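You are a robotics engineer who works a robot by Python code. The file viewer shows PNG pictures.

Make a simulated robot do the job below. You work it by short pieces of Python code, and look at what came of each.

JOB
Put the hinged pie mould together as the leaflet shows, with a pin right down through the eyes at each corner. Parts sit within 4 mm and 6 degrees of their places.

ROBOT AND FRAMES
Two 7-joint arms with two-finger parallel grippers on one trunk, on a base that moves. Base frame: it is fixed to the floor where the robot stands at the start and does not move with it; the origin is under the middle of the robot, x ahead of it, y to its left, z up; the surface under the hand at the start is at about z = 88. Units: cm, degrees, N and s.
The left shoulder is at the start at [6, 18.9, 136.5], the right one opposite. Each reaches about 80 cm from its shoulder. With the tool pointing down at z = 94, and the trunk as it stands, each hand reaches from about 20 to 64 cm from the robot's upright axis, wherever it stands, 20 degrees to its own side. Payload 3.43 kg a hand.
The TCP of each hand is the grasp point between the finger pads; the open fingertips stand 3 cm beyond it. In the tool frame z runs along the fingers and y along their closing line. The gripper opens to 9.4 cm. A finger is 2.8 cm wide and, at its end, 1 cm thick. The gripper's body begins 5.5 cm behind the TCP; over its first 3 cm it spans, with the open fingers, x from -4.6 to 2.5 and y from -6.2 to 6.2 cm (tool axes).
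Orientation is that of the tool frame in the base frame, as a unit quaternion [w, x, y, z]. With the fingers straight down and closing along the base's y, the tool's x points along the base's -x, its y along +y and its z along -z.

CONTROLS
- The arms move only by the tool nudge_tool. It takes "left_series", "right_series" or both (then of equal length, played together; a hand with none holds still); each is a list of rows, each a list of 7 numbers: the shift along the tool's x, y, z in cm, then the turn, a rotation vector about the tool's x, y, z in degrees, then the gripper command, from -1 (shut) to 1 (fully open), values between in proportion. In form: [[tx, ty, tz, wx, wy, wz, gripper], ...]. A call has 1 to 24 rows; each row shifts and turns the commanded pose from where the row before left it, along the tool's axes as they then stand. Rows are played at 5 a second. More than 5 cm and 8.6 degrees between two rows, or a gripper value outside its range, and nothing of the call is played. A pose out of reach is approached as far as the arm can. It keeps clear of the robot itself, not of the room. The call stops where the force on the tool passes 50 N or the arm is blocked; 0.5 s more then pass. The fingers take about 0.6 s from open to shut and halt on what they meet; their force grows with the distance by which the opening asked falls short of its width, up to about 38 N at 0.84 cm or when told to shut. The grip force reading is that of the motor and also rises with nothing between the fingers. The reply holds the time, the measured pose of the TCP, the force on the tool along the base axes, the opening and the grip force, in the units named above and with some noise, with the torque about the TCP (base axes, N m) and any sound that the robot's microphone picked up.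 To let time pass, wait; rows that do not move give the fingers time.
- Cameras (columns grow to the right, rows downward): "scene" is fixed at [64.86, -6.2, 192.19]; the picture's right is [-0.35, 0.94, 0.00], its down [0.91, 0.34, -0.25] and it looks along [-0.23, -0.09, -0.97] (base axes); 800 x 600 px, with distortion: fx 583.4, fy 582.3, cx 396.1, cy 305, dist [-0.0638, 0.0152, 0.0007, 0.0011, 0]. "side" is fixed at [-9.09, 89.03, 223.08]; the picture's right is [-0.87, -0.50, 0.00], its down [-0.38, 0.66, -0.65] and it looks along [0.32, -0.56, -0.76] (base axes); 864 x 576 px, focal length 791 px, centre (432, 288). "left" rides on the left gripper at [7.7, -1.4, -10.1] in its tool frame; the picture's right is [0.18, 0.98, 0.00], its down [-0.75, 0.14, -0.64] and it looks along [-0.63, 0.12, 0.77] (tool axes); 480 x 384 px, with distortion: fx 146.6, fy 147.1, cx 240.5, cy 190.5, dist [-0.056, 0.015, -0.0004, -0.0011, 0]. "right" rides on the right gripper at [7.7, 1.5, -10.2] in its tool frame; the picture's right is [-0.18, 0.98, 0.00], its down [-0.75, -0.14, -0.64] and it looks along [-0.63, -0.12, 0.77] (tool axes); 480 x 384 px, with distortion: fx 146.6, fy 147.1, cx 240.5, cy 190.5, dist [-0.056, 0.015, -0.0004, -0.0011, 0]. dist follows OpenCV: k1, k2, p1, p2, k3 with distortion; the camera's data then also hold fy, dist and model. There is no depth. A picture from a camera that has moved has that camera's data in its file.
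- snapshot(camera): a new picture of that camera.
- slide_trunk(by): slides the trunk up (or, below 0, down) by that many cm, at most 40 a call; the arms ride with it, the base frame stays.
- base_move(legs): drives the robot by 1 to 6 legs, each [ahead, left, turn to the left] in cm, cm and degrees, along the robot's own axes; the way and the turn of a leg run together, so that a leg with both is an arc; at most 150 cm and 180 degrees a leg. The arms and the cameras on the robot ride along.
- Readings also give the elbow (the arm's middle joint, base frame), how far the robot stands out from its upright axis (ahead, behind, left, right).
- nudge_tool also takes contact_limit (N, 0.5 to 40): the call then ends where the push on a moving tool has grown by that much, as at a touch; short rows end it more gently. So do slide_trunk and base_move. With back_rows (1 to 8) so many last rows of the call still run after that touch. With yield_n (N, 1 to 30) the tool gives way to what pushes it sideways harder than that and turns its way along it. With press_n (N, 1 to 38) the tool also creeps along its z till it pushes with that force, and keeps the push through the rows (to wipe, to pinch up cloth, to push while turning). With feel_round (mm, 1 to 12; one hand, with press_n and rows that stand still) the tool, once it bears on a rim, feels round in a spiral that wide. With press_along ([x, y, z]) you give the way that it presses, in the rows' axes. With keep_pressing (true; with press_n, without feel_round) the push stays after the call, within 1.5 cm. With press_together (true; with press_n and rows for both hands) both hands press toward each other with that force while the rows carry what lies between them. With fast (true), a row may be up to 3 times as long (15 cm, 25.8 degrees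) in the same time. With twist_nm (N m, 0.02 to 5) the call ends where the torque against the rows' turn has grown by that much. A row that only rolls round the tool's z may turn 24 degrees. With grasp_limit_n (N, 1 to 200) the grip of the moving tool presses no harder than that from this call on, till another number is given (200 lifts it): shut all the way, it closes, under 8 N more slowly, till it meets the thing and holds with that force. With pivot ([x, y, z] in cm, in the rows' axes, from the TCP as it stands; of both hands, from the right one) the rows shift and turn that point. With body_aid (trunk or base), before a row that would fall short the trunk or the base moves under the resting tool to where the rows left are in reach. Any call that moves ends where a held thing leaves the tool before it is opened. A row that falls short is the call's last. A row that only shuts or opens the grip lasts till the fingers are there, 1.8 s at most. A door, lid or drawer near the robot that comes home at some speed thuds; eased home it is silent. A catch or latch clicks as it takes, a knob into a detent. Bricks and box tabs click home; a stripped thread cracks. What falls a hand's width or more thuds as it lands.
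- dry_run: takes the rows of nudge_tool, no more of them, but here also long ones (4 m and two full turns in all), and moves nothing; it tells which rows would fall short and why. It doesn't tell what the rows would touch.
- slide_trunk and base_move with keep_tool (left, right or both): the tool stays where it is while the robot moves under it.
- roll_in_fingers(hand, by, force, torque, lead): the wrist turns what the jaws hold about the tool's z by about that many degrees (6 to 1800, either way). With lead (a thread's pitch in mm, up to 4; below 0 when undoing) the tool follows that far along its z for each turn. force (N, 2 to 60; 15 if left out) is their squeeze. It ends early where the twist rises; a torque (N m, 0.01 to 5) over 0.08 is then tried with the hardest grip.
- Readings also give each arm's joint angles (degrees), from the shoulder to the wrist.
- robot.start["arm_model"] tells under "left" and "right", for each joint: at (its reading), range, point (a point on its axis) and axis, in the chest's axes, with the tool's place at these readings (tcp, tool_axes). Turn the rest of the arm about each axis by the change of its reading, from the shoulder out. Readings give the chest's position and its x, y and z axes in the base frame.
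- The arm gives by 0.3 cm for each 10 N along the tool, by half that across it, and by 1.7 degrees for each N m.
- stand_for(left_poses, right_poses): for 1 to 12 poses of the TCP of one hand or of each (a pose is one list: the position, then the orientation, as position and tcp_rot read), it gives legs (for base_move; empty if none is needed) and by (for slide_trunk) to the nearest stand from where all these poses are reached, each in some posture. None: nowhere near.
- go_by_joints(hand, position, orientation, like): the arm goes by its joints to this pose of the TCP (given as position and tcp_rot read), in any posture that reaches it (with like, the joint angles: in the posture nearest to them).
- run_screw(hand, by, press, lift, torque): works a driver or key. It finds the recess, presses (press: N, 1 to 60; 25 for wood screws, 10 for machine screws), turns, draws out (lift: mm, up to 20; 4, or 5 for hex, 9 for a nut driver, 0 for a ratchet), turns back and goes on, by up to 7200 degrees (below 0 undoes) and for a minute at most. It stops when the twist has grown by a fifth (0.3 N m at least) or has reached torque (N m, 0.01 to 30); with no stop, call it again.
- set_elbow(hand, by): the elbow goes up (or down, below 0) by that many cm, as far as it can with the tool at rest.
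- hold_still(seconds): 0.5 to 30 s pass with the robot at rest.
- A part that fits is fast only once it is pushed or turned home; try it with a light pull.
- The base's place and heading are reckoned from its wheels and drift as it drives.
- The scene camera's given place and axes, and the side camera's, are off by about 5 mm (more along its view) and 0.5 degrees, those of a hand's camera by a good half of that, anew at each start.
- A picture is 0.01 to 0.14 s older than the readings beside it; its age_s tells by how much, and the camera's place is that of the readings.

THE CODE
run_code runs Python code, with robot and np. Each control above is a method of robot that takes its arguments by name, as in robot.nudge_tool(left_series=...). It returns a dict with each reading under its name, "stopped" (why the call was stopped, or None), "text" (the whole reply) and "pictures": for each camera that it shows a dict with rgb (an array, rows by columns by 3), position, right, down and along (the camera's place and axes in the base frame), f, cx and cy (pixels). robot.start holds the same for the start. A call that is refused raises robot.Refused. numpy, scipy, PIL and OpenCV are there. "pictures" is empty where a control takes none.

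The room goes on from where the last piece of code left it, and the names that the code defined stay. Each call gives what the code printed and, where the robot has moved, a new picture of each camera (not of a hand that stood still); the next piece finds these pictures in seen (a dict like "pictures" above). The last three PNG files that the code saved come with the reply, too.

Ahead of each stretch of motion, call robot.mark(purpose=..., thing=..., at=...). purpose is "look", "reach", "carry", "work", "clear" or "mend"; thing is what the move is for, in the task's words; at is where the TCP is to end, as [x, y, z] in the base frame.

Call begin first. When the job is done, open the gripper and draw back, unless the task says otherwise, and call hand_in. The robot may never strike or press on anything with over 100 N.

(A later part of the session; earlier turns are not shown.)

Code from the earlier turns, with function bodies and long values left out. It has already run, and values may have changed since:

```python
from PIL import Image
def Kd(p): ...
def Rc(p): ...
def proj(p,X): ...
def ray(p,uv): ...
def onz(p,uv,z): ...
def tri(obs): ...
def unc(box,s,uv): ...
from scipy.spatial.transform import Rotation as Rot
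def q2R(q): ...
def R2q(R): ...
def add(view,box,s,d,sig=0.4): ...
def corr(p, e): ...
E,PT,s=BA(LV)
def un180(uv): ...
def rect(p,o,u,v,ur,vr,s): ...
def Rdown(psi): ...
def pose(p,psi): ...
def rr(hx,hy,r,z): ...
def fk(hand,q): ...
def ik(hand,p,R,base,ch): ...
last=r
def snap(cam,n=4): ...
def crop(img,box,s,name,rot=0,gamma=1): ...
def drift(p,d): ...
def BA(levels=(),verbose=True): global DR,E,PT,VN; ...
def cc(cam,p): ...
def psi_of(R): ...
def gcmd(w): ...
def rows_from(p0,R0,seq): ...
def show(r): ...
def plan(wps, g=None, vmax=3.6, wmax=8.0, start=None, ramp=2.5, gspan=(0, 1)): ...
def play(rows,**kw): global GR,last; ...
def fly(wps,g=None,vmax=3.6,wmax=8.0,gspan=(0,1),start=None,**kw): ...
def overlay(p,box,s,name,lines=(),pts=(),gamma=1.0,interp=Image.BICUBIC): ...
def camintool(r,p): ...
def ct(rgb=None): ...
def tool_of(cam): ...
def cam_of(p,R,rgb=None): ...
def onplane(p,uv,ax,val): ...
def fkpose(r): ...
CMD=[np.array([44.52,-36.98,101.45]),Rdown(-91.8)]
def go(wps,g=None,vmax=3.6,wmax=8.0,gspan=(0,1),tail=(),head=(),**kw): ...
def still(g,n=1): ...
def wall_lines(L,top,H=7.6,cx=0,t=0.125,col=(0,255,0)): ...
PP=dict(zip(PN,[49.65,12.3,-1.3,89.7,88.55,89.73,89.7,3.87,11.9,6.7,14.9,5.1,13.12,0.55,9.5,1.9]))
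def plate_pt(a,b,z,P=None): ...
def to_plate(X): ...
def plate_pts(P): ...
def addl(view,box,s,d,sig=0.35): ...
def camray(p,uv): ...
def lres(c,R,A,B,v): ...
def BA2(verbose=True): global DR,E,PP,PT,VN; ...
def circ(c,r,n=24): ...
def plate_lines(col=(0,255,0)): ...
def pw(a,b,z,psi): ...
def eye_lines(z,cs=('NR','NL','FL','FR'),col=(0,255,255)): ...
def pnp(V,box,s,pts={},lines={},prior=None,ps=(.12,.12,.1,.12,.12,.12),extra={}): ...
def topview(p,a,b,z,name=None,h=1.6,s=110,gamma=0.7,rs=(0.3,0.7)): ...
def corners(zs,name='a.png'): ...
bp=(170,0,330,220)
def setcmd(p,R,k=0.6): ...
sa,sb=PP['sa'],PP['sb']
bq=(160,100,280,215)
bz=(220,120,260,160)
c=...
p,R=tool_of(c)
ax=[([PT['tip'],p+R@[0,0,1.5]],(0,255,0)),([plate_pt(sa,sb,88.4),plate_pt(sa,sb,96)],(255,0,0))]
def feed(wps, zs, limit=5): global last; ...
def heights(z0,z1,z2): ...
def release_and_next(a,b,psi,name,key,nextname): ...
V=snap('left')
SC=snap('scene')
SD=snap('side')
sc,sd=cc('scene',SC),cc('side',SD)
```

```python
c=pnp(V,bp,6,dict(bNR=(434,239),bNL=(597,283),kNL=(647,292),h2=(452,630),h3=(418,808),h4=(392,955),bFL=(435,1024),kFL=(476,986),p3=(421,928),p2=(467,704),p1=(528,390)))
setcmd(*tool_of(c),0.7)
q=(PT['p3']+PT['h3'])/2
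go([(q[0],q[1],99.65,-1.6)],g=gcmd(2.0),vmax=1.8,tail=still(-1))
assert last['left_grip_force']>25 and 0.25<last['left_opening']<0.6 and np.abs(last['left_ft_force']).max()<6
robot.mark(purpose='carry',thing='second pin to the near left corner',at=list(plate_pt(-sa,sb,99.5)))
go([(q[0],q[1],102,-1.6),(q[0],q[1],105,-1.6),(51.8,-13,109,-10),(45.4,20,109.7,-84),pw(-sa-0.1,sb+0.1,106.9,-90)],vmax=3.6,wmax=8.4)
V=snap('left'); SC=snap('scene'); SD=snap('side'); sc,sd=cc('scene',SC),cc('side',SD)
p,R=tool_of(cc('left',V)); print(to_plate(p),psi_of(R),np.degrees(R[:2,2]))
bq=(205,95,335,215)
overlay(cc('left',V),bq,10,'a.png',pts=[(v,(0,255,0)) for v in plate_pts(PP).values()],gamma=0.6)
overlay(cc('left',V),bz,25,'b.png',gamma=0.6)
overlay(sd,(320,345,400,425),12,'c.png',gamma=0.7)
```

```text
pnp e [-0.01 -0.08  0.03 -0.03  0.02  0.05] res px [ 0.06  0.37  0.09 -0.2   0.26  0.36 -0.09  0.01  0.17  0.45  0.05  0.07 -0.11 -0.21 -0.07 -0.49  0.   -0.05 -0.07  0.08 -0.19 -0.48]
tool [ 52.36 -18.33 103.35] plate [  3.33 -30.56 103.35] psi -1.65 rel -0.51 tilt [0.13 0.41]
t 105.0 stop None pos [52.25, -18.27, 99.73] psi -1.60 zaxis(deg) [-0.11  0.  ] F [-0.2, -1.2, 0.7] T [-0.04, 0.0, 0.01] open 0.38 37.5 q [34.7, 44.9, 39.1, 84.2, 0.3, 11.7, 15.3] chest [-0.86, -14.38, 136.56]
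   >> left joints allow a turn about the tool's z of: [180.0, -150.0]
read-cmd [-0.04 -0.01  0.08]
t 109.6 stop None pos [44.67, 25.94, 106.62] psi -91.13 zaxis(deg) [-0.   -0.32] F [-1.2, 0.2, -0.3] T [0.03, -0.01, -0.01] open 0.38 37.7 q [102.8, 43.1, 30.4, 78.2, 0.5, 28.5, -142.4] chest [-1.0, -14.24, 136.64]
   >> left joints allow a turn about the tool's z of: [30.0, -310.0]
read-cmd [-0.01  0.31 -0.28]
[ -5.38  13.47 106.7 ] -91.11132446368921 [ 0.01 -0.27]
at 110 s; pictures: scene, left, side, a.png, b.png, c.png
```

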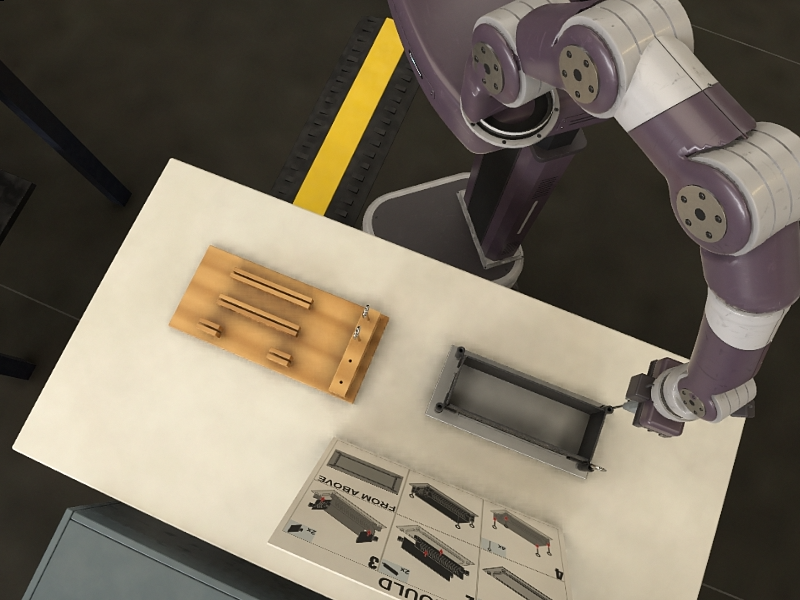

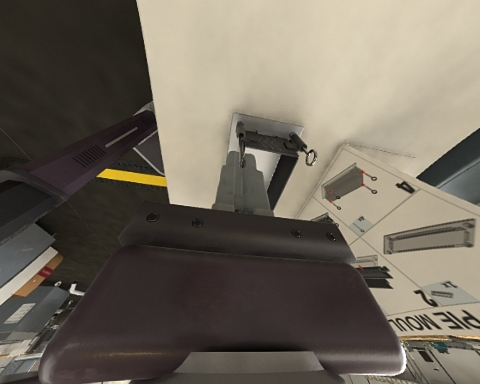

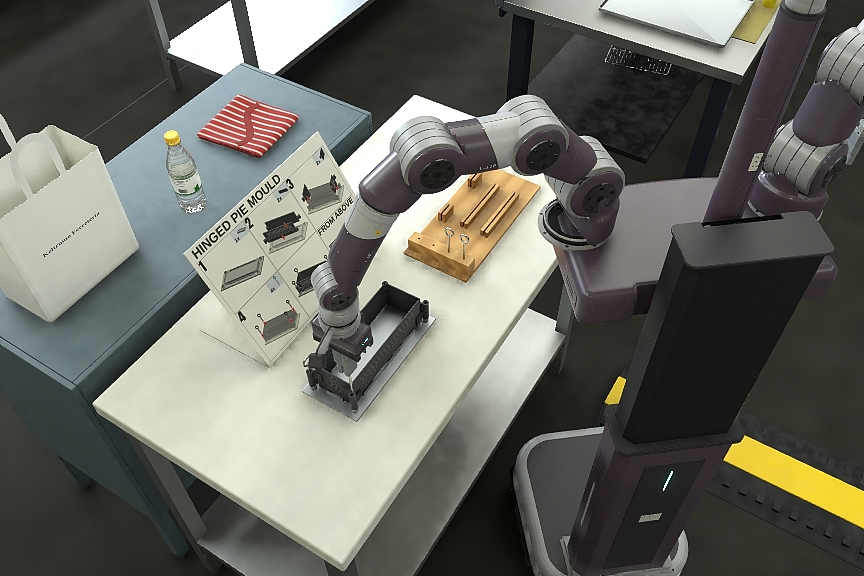

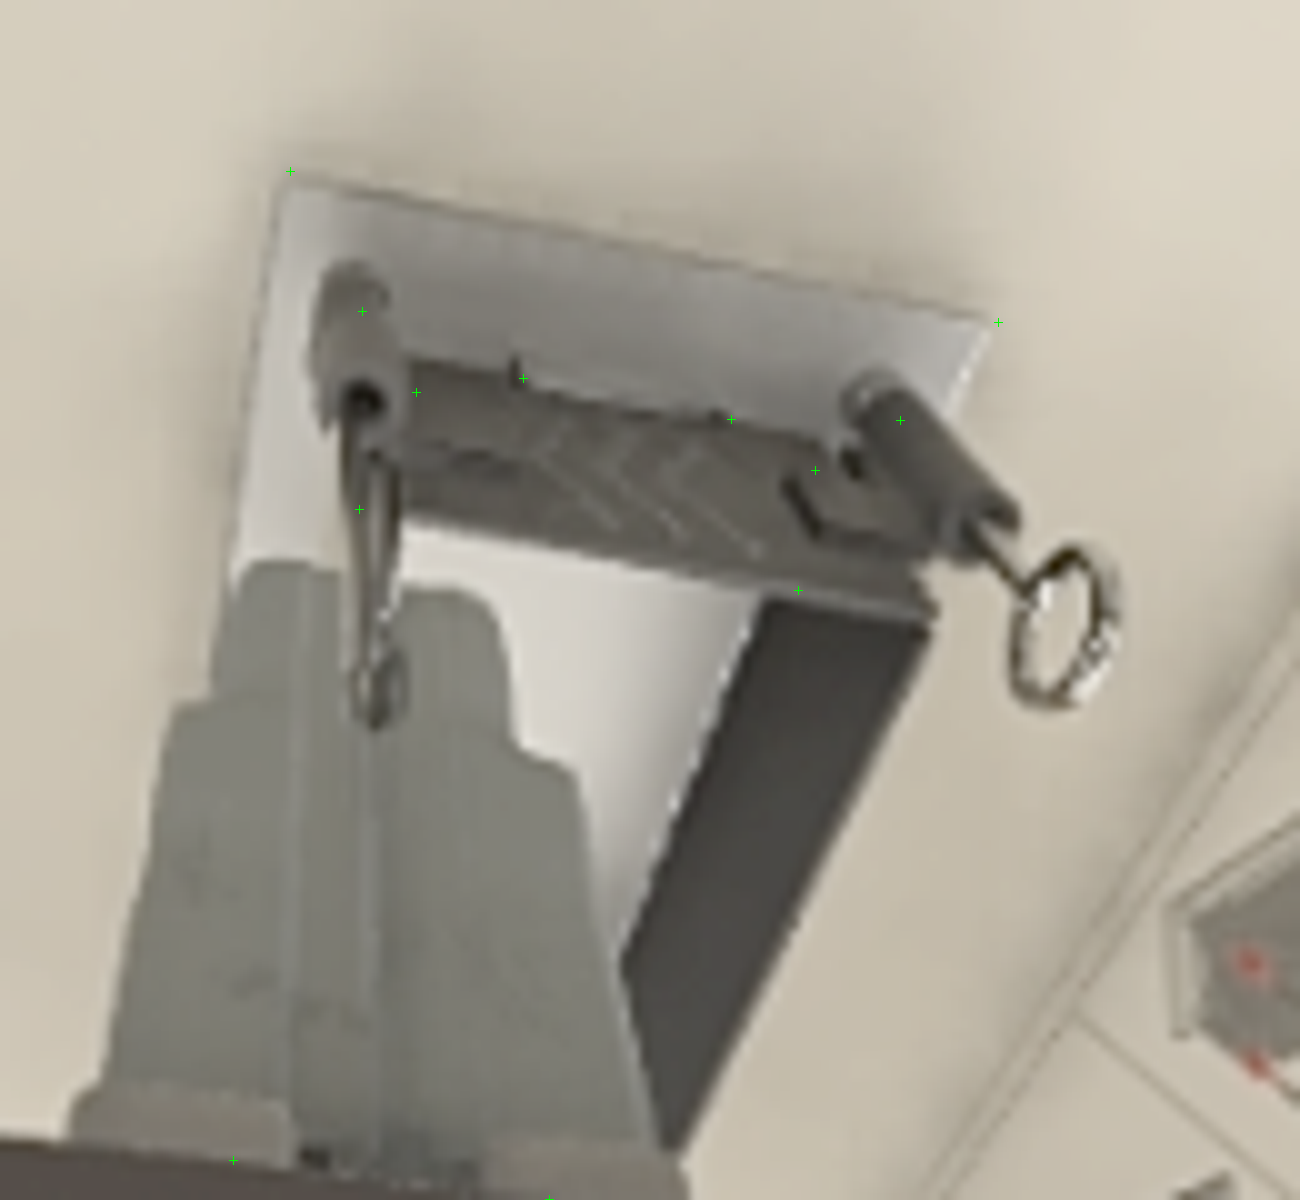

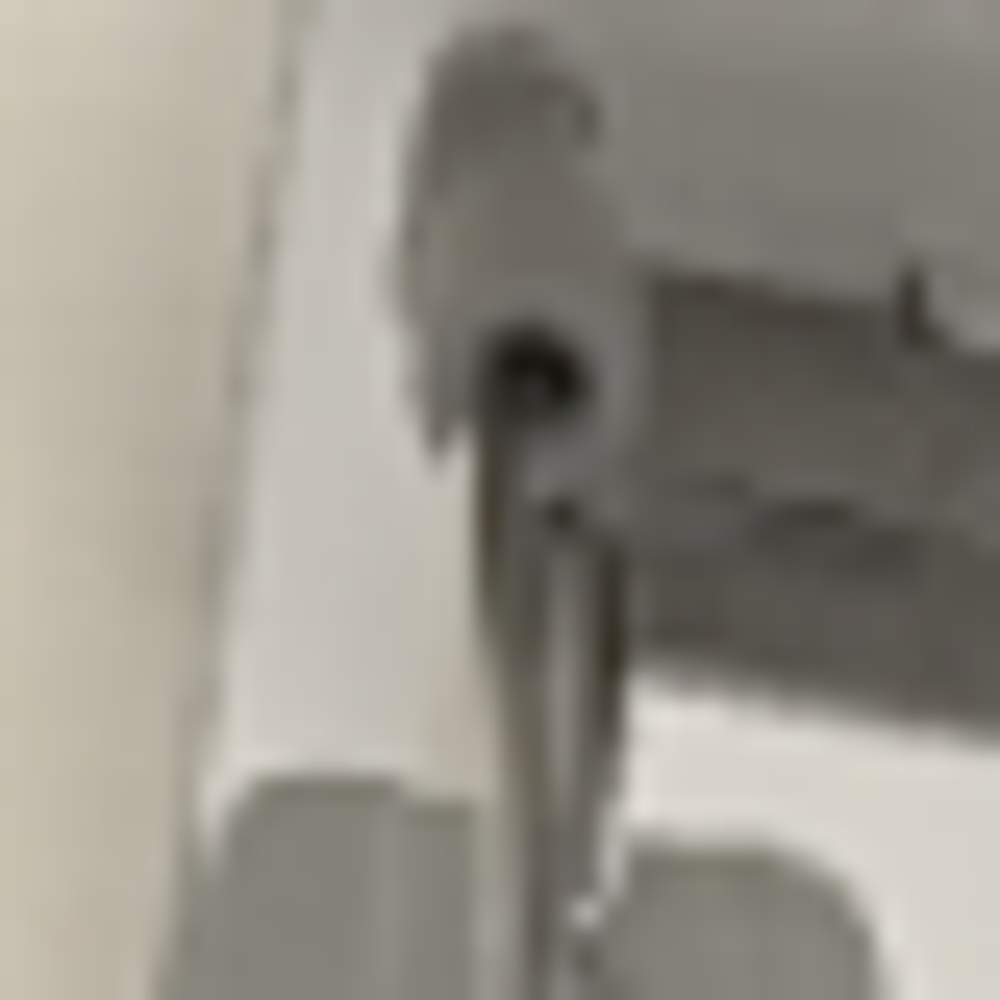

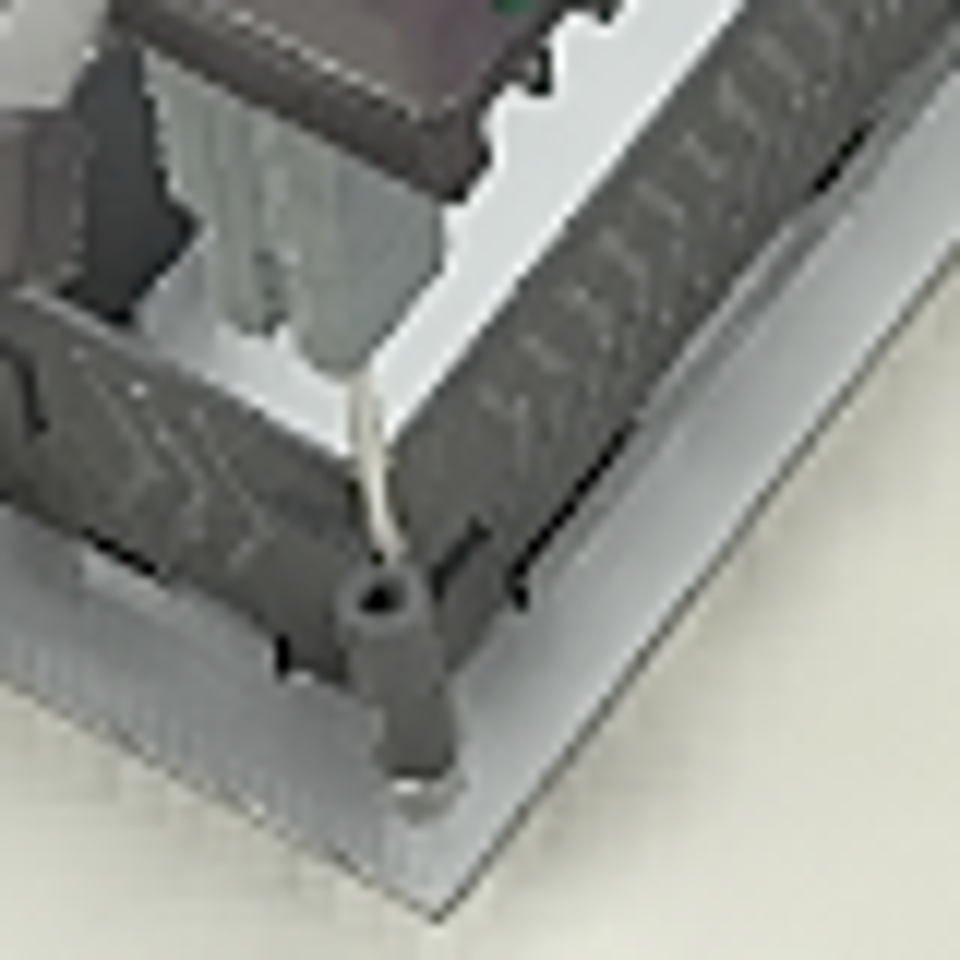

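```python
c=pnp(V,bq,10,dict(cFL=(995,324),cNL=(287,175)),dict(cNL_cFL=[(500,217),(800,280)],cNR_cNL=[(261,340),(232,560)],rFR_rFL=[(750,630),(630,940)]))
p,R=tool_of(c)
X,e=tri([(c,unc(bz,25,(535,385))),(sd,unc((320,345),12,(380,597)))]); print('eye',to_plate(X),e); PT['uNL']=X
tipT=onplane(ct(),unc(bz,25,(513,425)),2,11.1); tip=p+R@tipT; print('tip',tipT,to_plate(tip))
ax=[([tip,p+R@[0,0,1.5]],(0,255,0)),([plate_pt(-sa,sb,88.4),plate_pt(-sa,sb,95)],(255,0,0))]
i1=overlay(sc,(590,390,640,425),18,None,ax,gamma=0.7); i2=overlay(sd,(338,368,366,403),18,None,ax,gamma=0.7)
Image.fromarray(np.hstack([i1,i2])).save('a.png')
W=dict(c); W['rgb']=np.clip((V['rgb'].astype(float)-5)*3,0,255).astype(np.uint8)
overlay(W,(230,126,252,152),40,'b.png',ax+[(circ(tip,0.21),(0,255,0))])
overlay(sc,(155,230,405,415),5.5,'c.png',pts=[(v,(0,255,0)) for k,v in PT.items() if k[0] in 'kbph'])
```

```text
pnp e [ 0.05 -0.03 -0.    0.02  0.01  0.02] res px [ 0.    0.   -0.04 -0.14  0.   -0.08 -0.19  0.01 -0.03  0.08]
tool [ 44.57  25.89 106.68] plate [ -5.33  13.5  106.68] psi -91.12 rel -89.98 tilt [ 0.03 -0.25]
eye [-5.05 13.33 94.41] [array([ 0.2, -0.4]), array([ 0.3, -0.2])]
tip [-0.03  0.09 11.1 ] [-5.24 13.42 95.58]
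at 110 s; pictures: a.png, b.png, c.png
```

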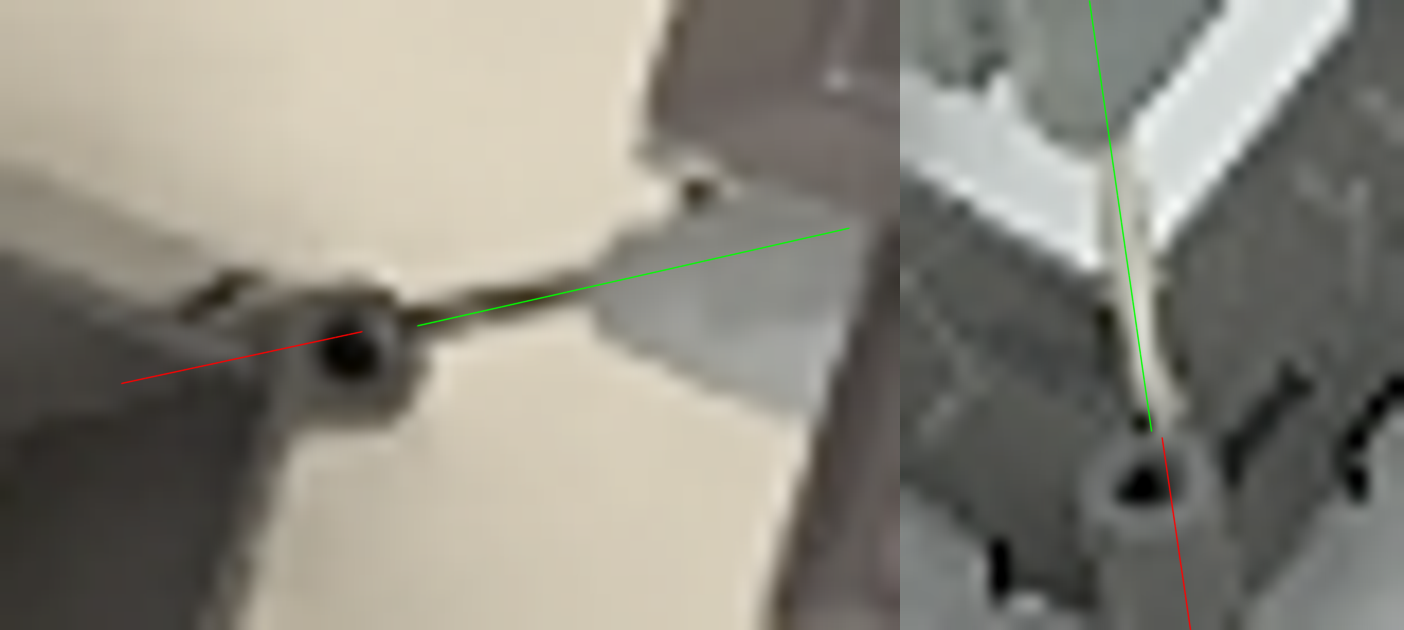

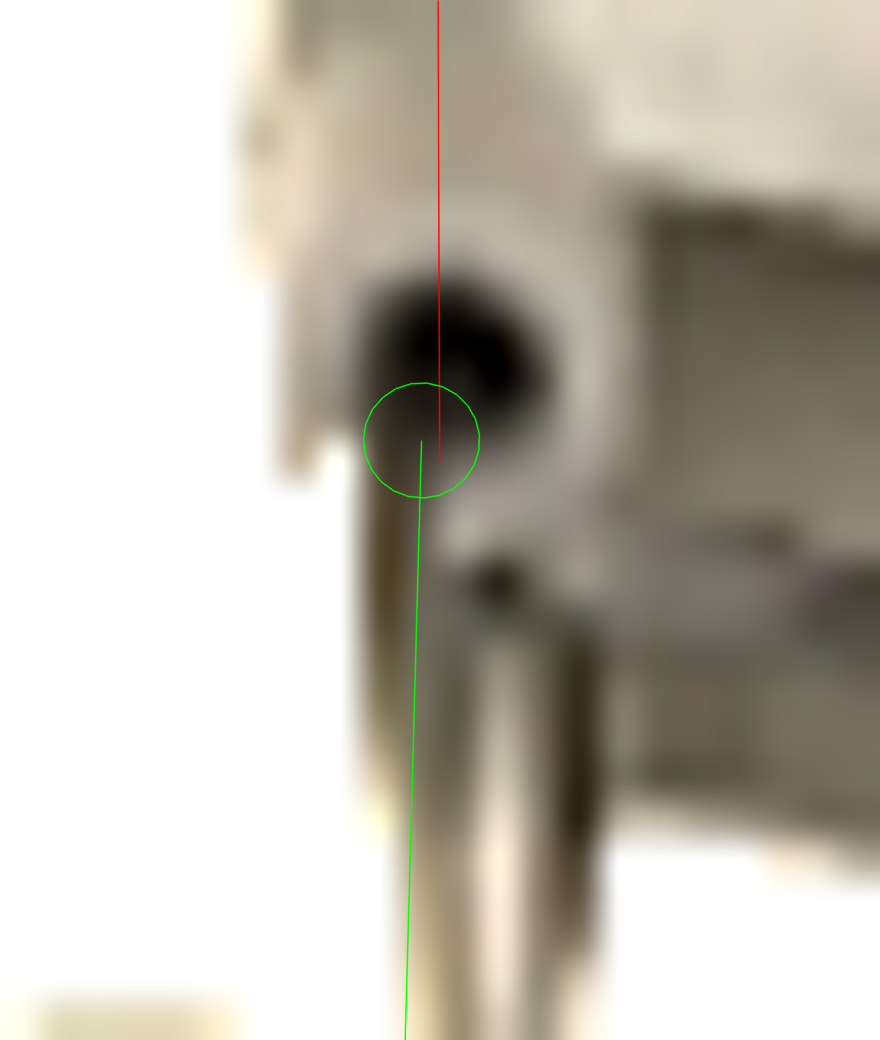

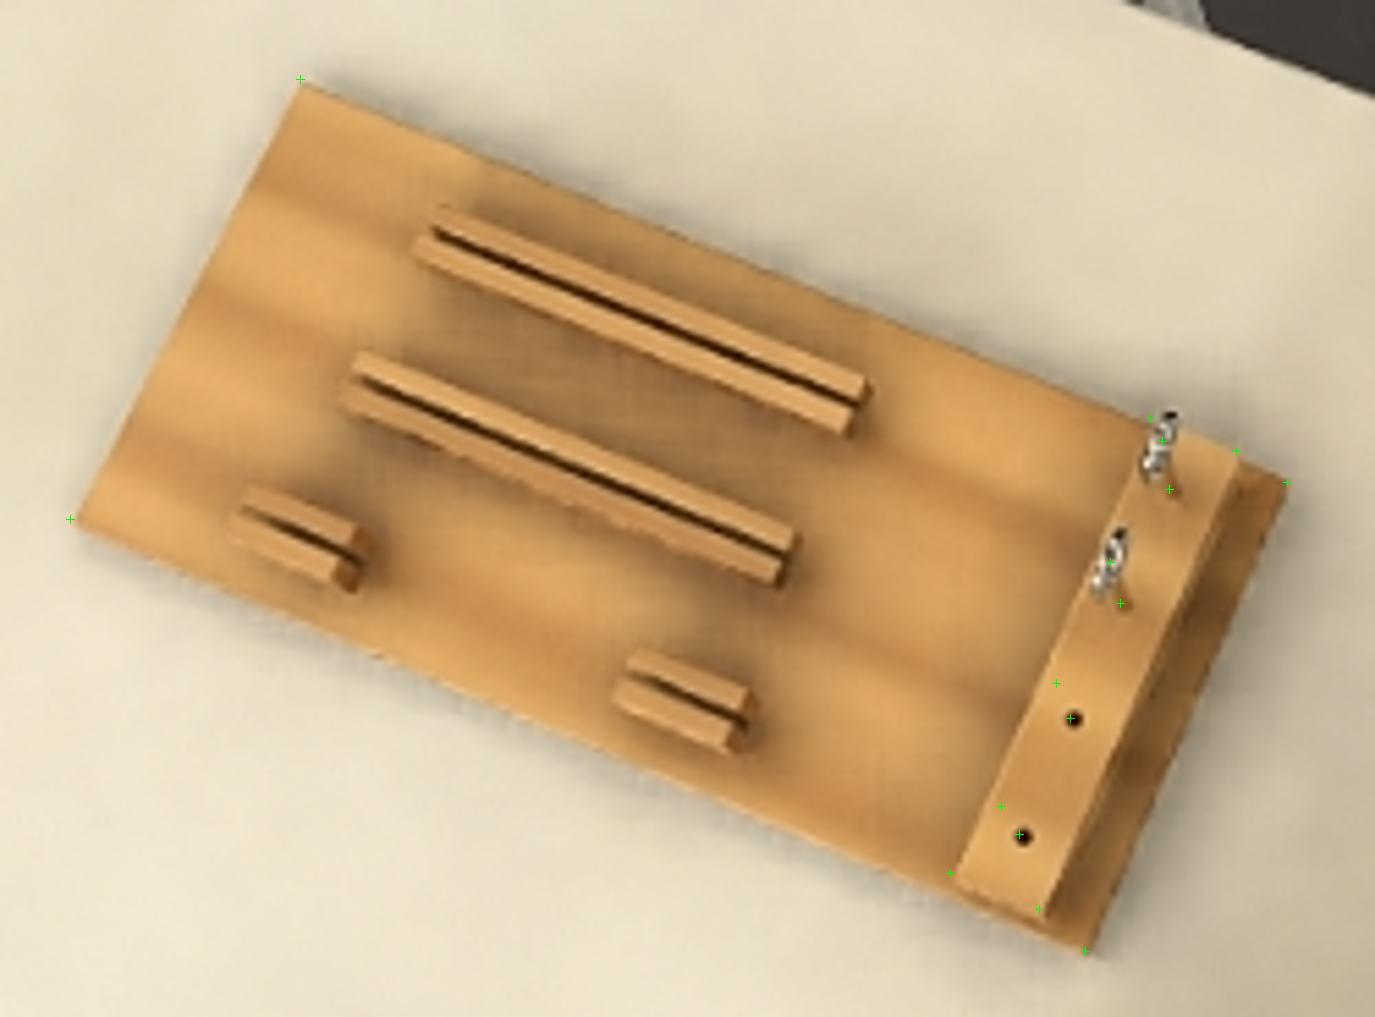

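```python
for k in ['p1','p2','p3','p4','h1','h2','h3','h4','bNR','bNL','bFR','bFL','kNL','kFL']:
    PT[k]=PT[k]+[0.02,0.06+0.07*(PT[k][0]-44)/12,0]
setcmd(p,R,0.6)
feed([(106.68,-5.33,13.5),(106.1,-5.14,13.32),(105.2,-5.14,13.32),(103.6,-5.19,13.2),(99,-5.19,13.18)],[106.45,106.15]+list(np.linspace(106.15,100.2,15)[1:])+list(np.linspace(100.2,99.15,9)[1:]))
V=snap('left'); SC=snap('scene'); SD=snap('side'); sc,sd=cc('scene',SC),cc('side',SD)
overlay(cc('left',V),(205,90,385,225),7,'a.png',plate_lines(),gamma=0.6)
overlay(sd,(290,335,390,425),11,'c.png',gamma=0.7)
```

```text
t 114.6 stop None pos [44.97, 25.54, 99.47] psi -91.13 zaxis(deg) [0.   0.32] F [1.2, 2.2, 4.1] T [0.16, -0.09, -0.01] open 0.38 38.2 q [102.0, 54.0, 31.8, 71.5, -0.7, 22.4, -140.6] chest [-1.01, -14.22, 136.65]
   >> left joints allow a turn about the tool's z of: [30.0, -310.0]
plate pos [-4.93 13.15 99.47]
at 115 s; pictures: scene, left, side, a.png, c.png
```

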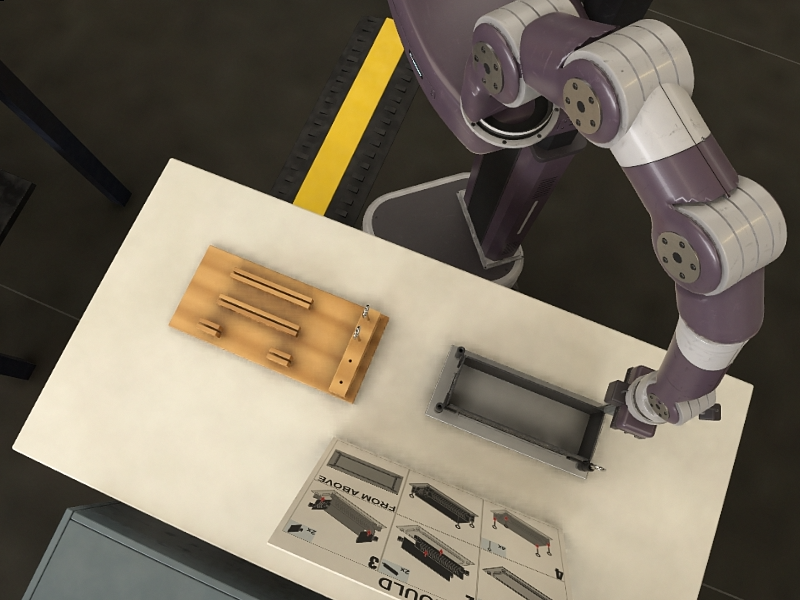

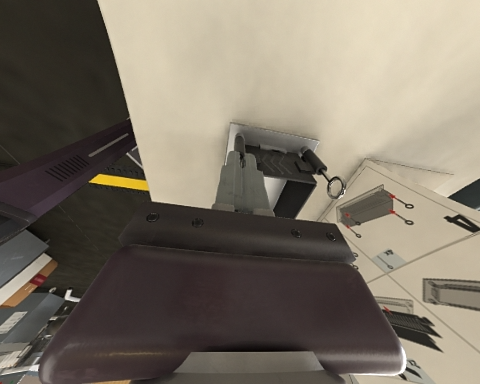

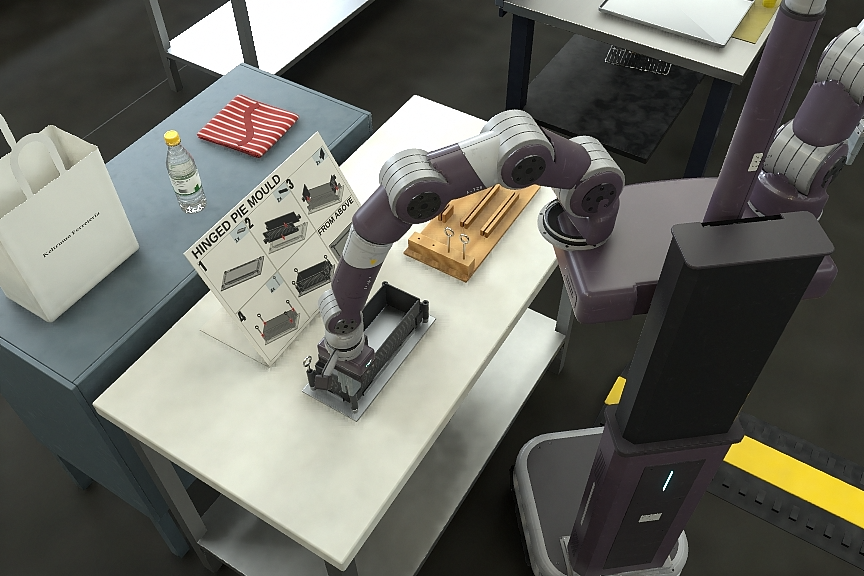

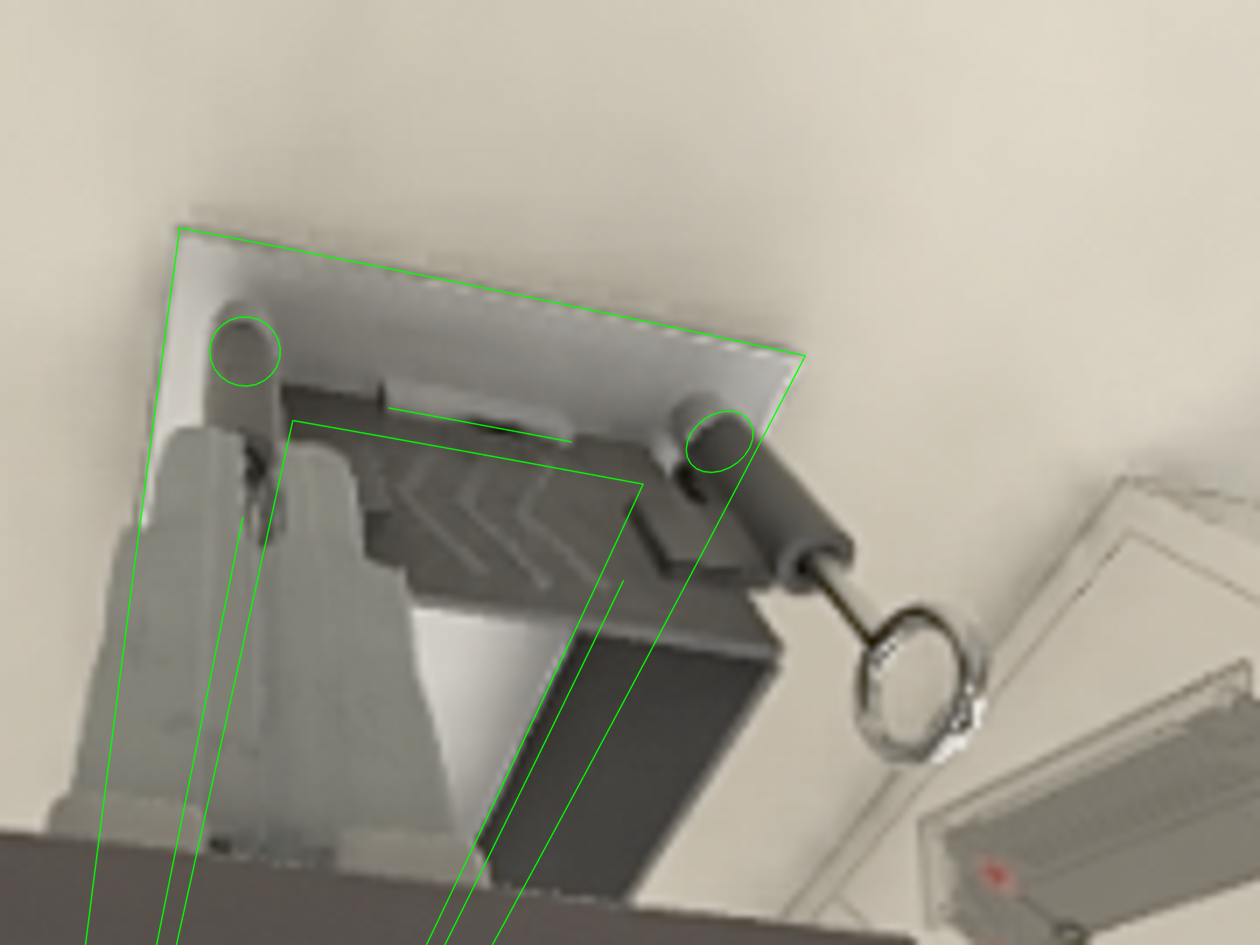

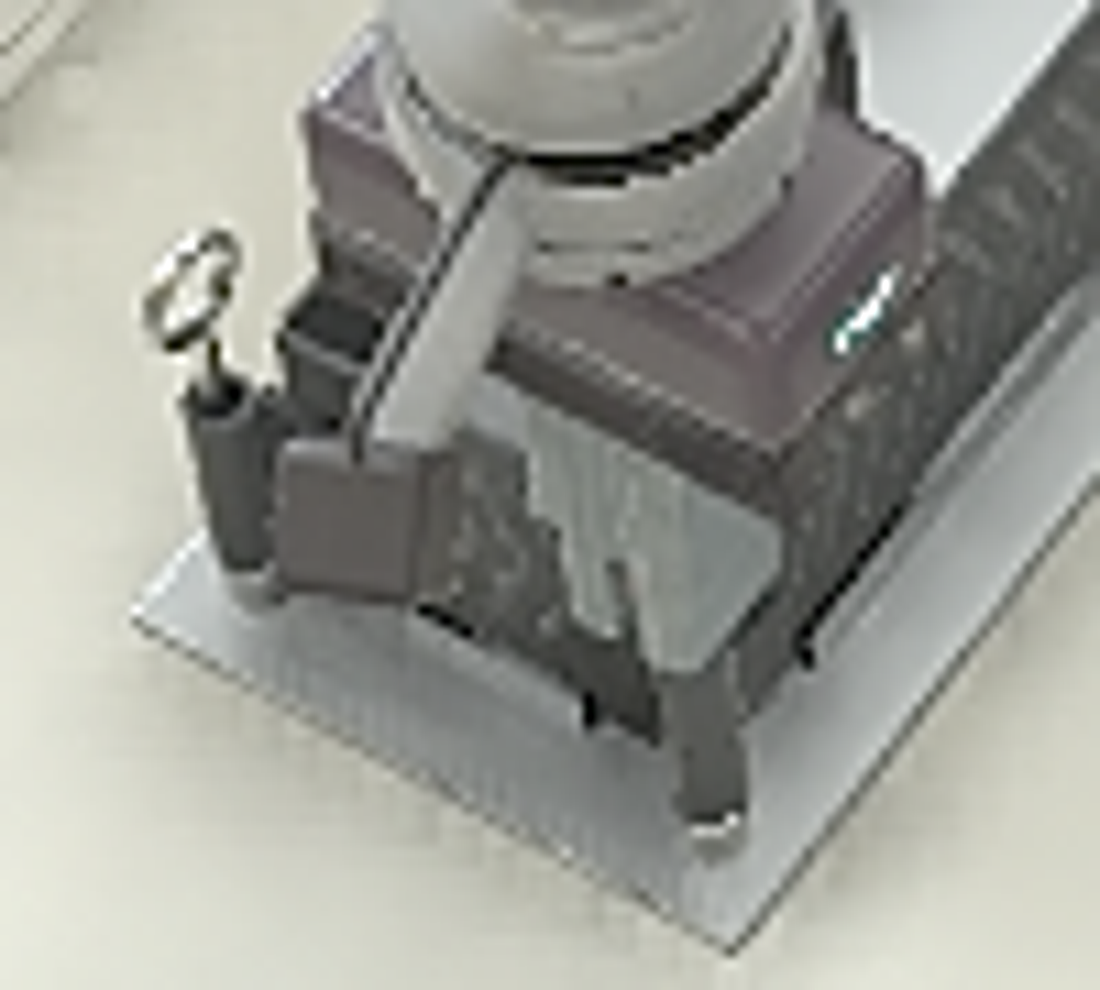

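```python
def release(a,b,psi,name,z0=99.45):
    robot.mark(purpose='clear',thing=name,at=list(plate_pt(a,b,104)))
    setcmd(plate_pt(a,b,z0),q2R(last['left_tcp_rot']),0.3)
    go([pw(a,b,104.2,psi)],g=gcmd(2.4),vmax=2.5,gspan=(-1,0),head=[[0,0,0,0,0,0,gcmd(1.2)],[0,0,0,0,0,0,gcmd(2.2)]])
def to_pin(psi,key):
    q=PT[key]; s=CMD[0]; m=lambda t,z,ps:(s[0]+(q[0]-s[0])*t,s[1]+(q[1]-s[1])*t,z,ps)
    go([m(0.15,105.3,psi*0.87),m(0.85,105.3,psi*0.08-1.6),(q[0],q[1]+0.1,103.6,-1.6)],vmax=4.2,wmax=8.4)
release(-5.12,13.18,-90,'second pin',99.25)
robot.mark(purpose='reach',thing='third pin',at=[PT['p2'][0],PT['p2'][1],99.65])
last=robot.slide_trunk(by=-12,keep_tool='left'); show(last)
assert np.linalg.norm(np.array(last['left_position'])-CMD[0])<1.0
to_pin(-90,'p2')
V=snap('left'); SC=snap('scene'); SD=snap('side'); sc,sd=cc('scene',SC),cc('side',SD)
corners((94.42,94.42))
overlay(cc('left',V),bp,6,'b.png',pts=[(v,(0,255,0)) for k,v in PT.items() if k[0] in 'kbph'],gamma=0.8)
overlay(sd,(280,330,370,425),11,'c.png',pts=[(plate_pt(i*sa,sb,98.0),(255,0,0)) for i in (-1,1)],gamma=0.7)
```

```text
t 117.1 stop None pos [45.02, 25.61, 104.21] psi -91.05 zaxis(deg) [-0.16 -0.32] F [0.1, -0.1, -0.1] T [0.01, 0.01, 0.0] open 2.48 0.1 q [102.3, 46.5, 31.0, 76.1, 0.0, 26.6, -141.4] chest [-1.0, -14.23, 136.64]
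   >> left joints allow a turn about the tool's z of: [30.0, -310.0]
read-cmd [0.24 0.04 0.01]
t 119.6 stop None pos [45.04, 25.49, 104.5] psi -91.05 zaxis(deg) [-0.16 -0.32] F [0.5, -0.6, -0.1] T [-0.01, -0.02, 0.03] open 2.48 0.1 q [102.2, 30.0, 28.7, 82.6, 0.0, 39.0, -141.4] chest [-0.98, -14.15, 124.88]
t 122.9 stop None pos [48.44, -18.1, 103.77] psi -1.83 zaxis(deg) [-0.12 -0.23] F [0.5, 0.4, -0.6] T [0.0, 0.04, -0.02] open 2.48 0.1 q [33.1, 13.6, 37.7, 104.2, 0.6, 24.5, 16.4] chest [-1.0, -14.43, 124.77]
   >> left joints allow a turn about the tool's z of: [190.0, -150.0]
read-cmd [ 0.12 -0.17  0.17]
at 123 s; pictures: scene, right, left, side, a.png, b.png, c.png
```

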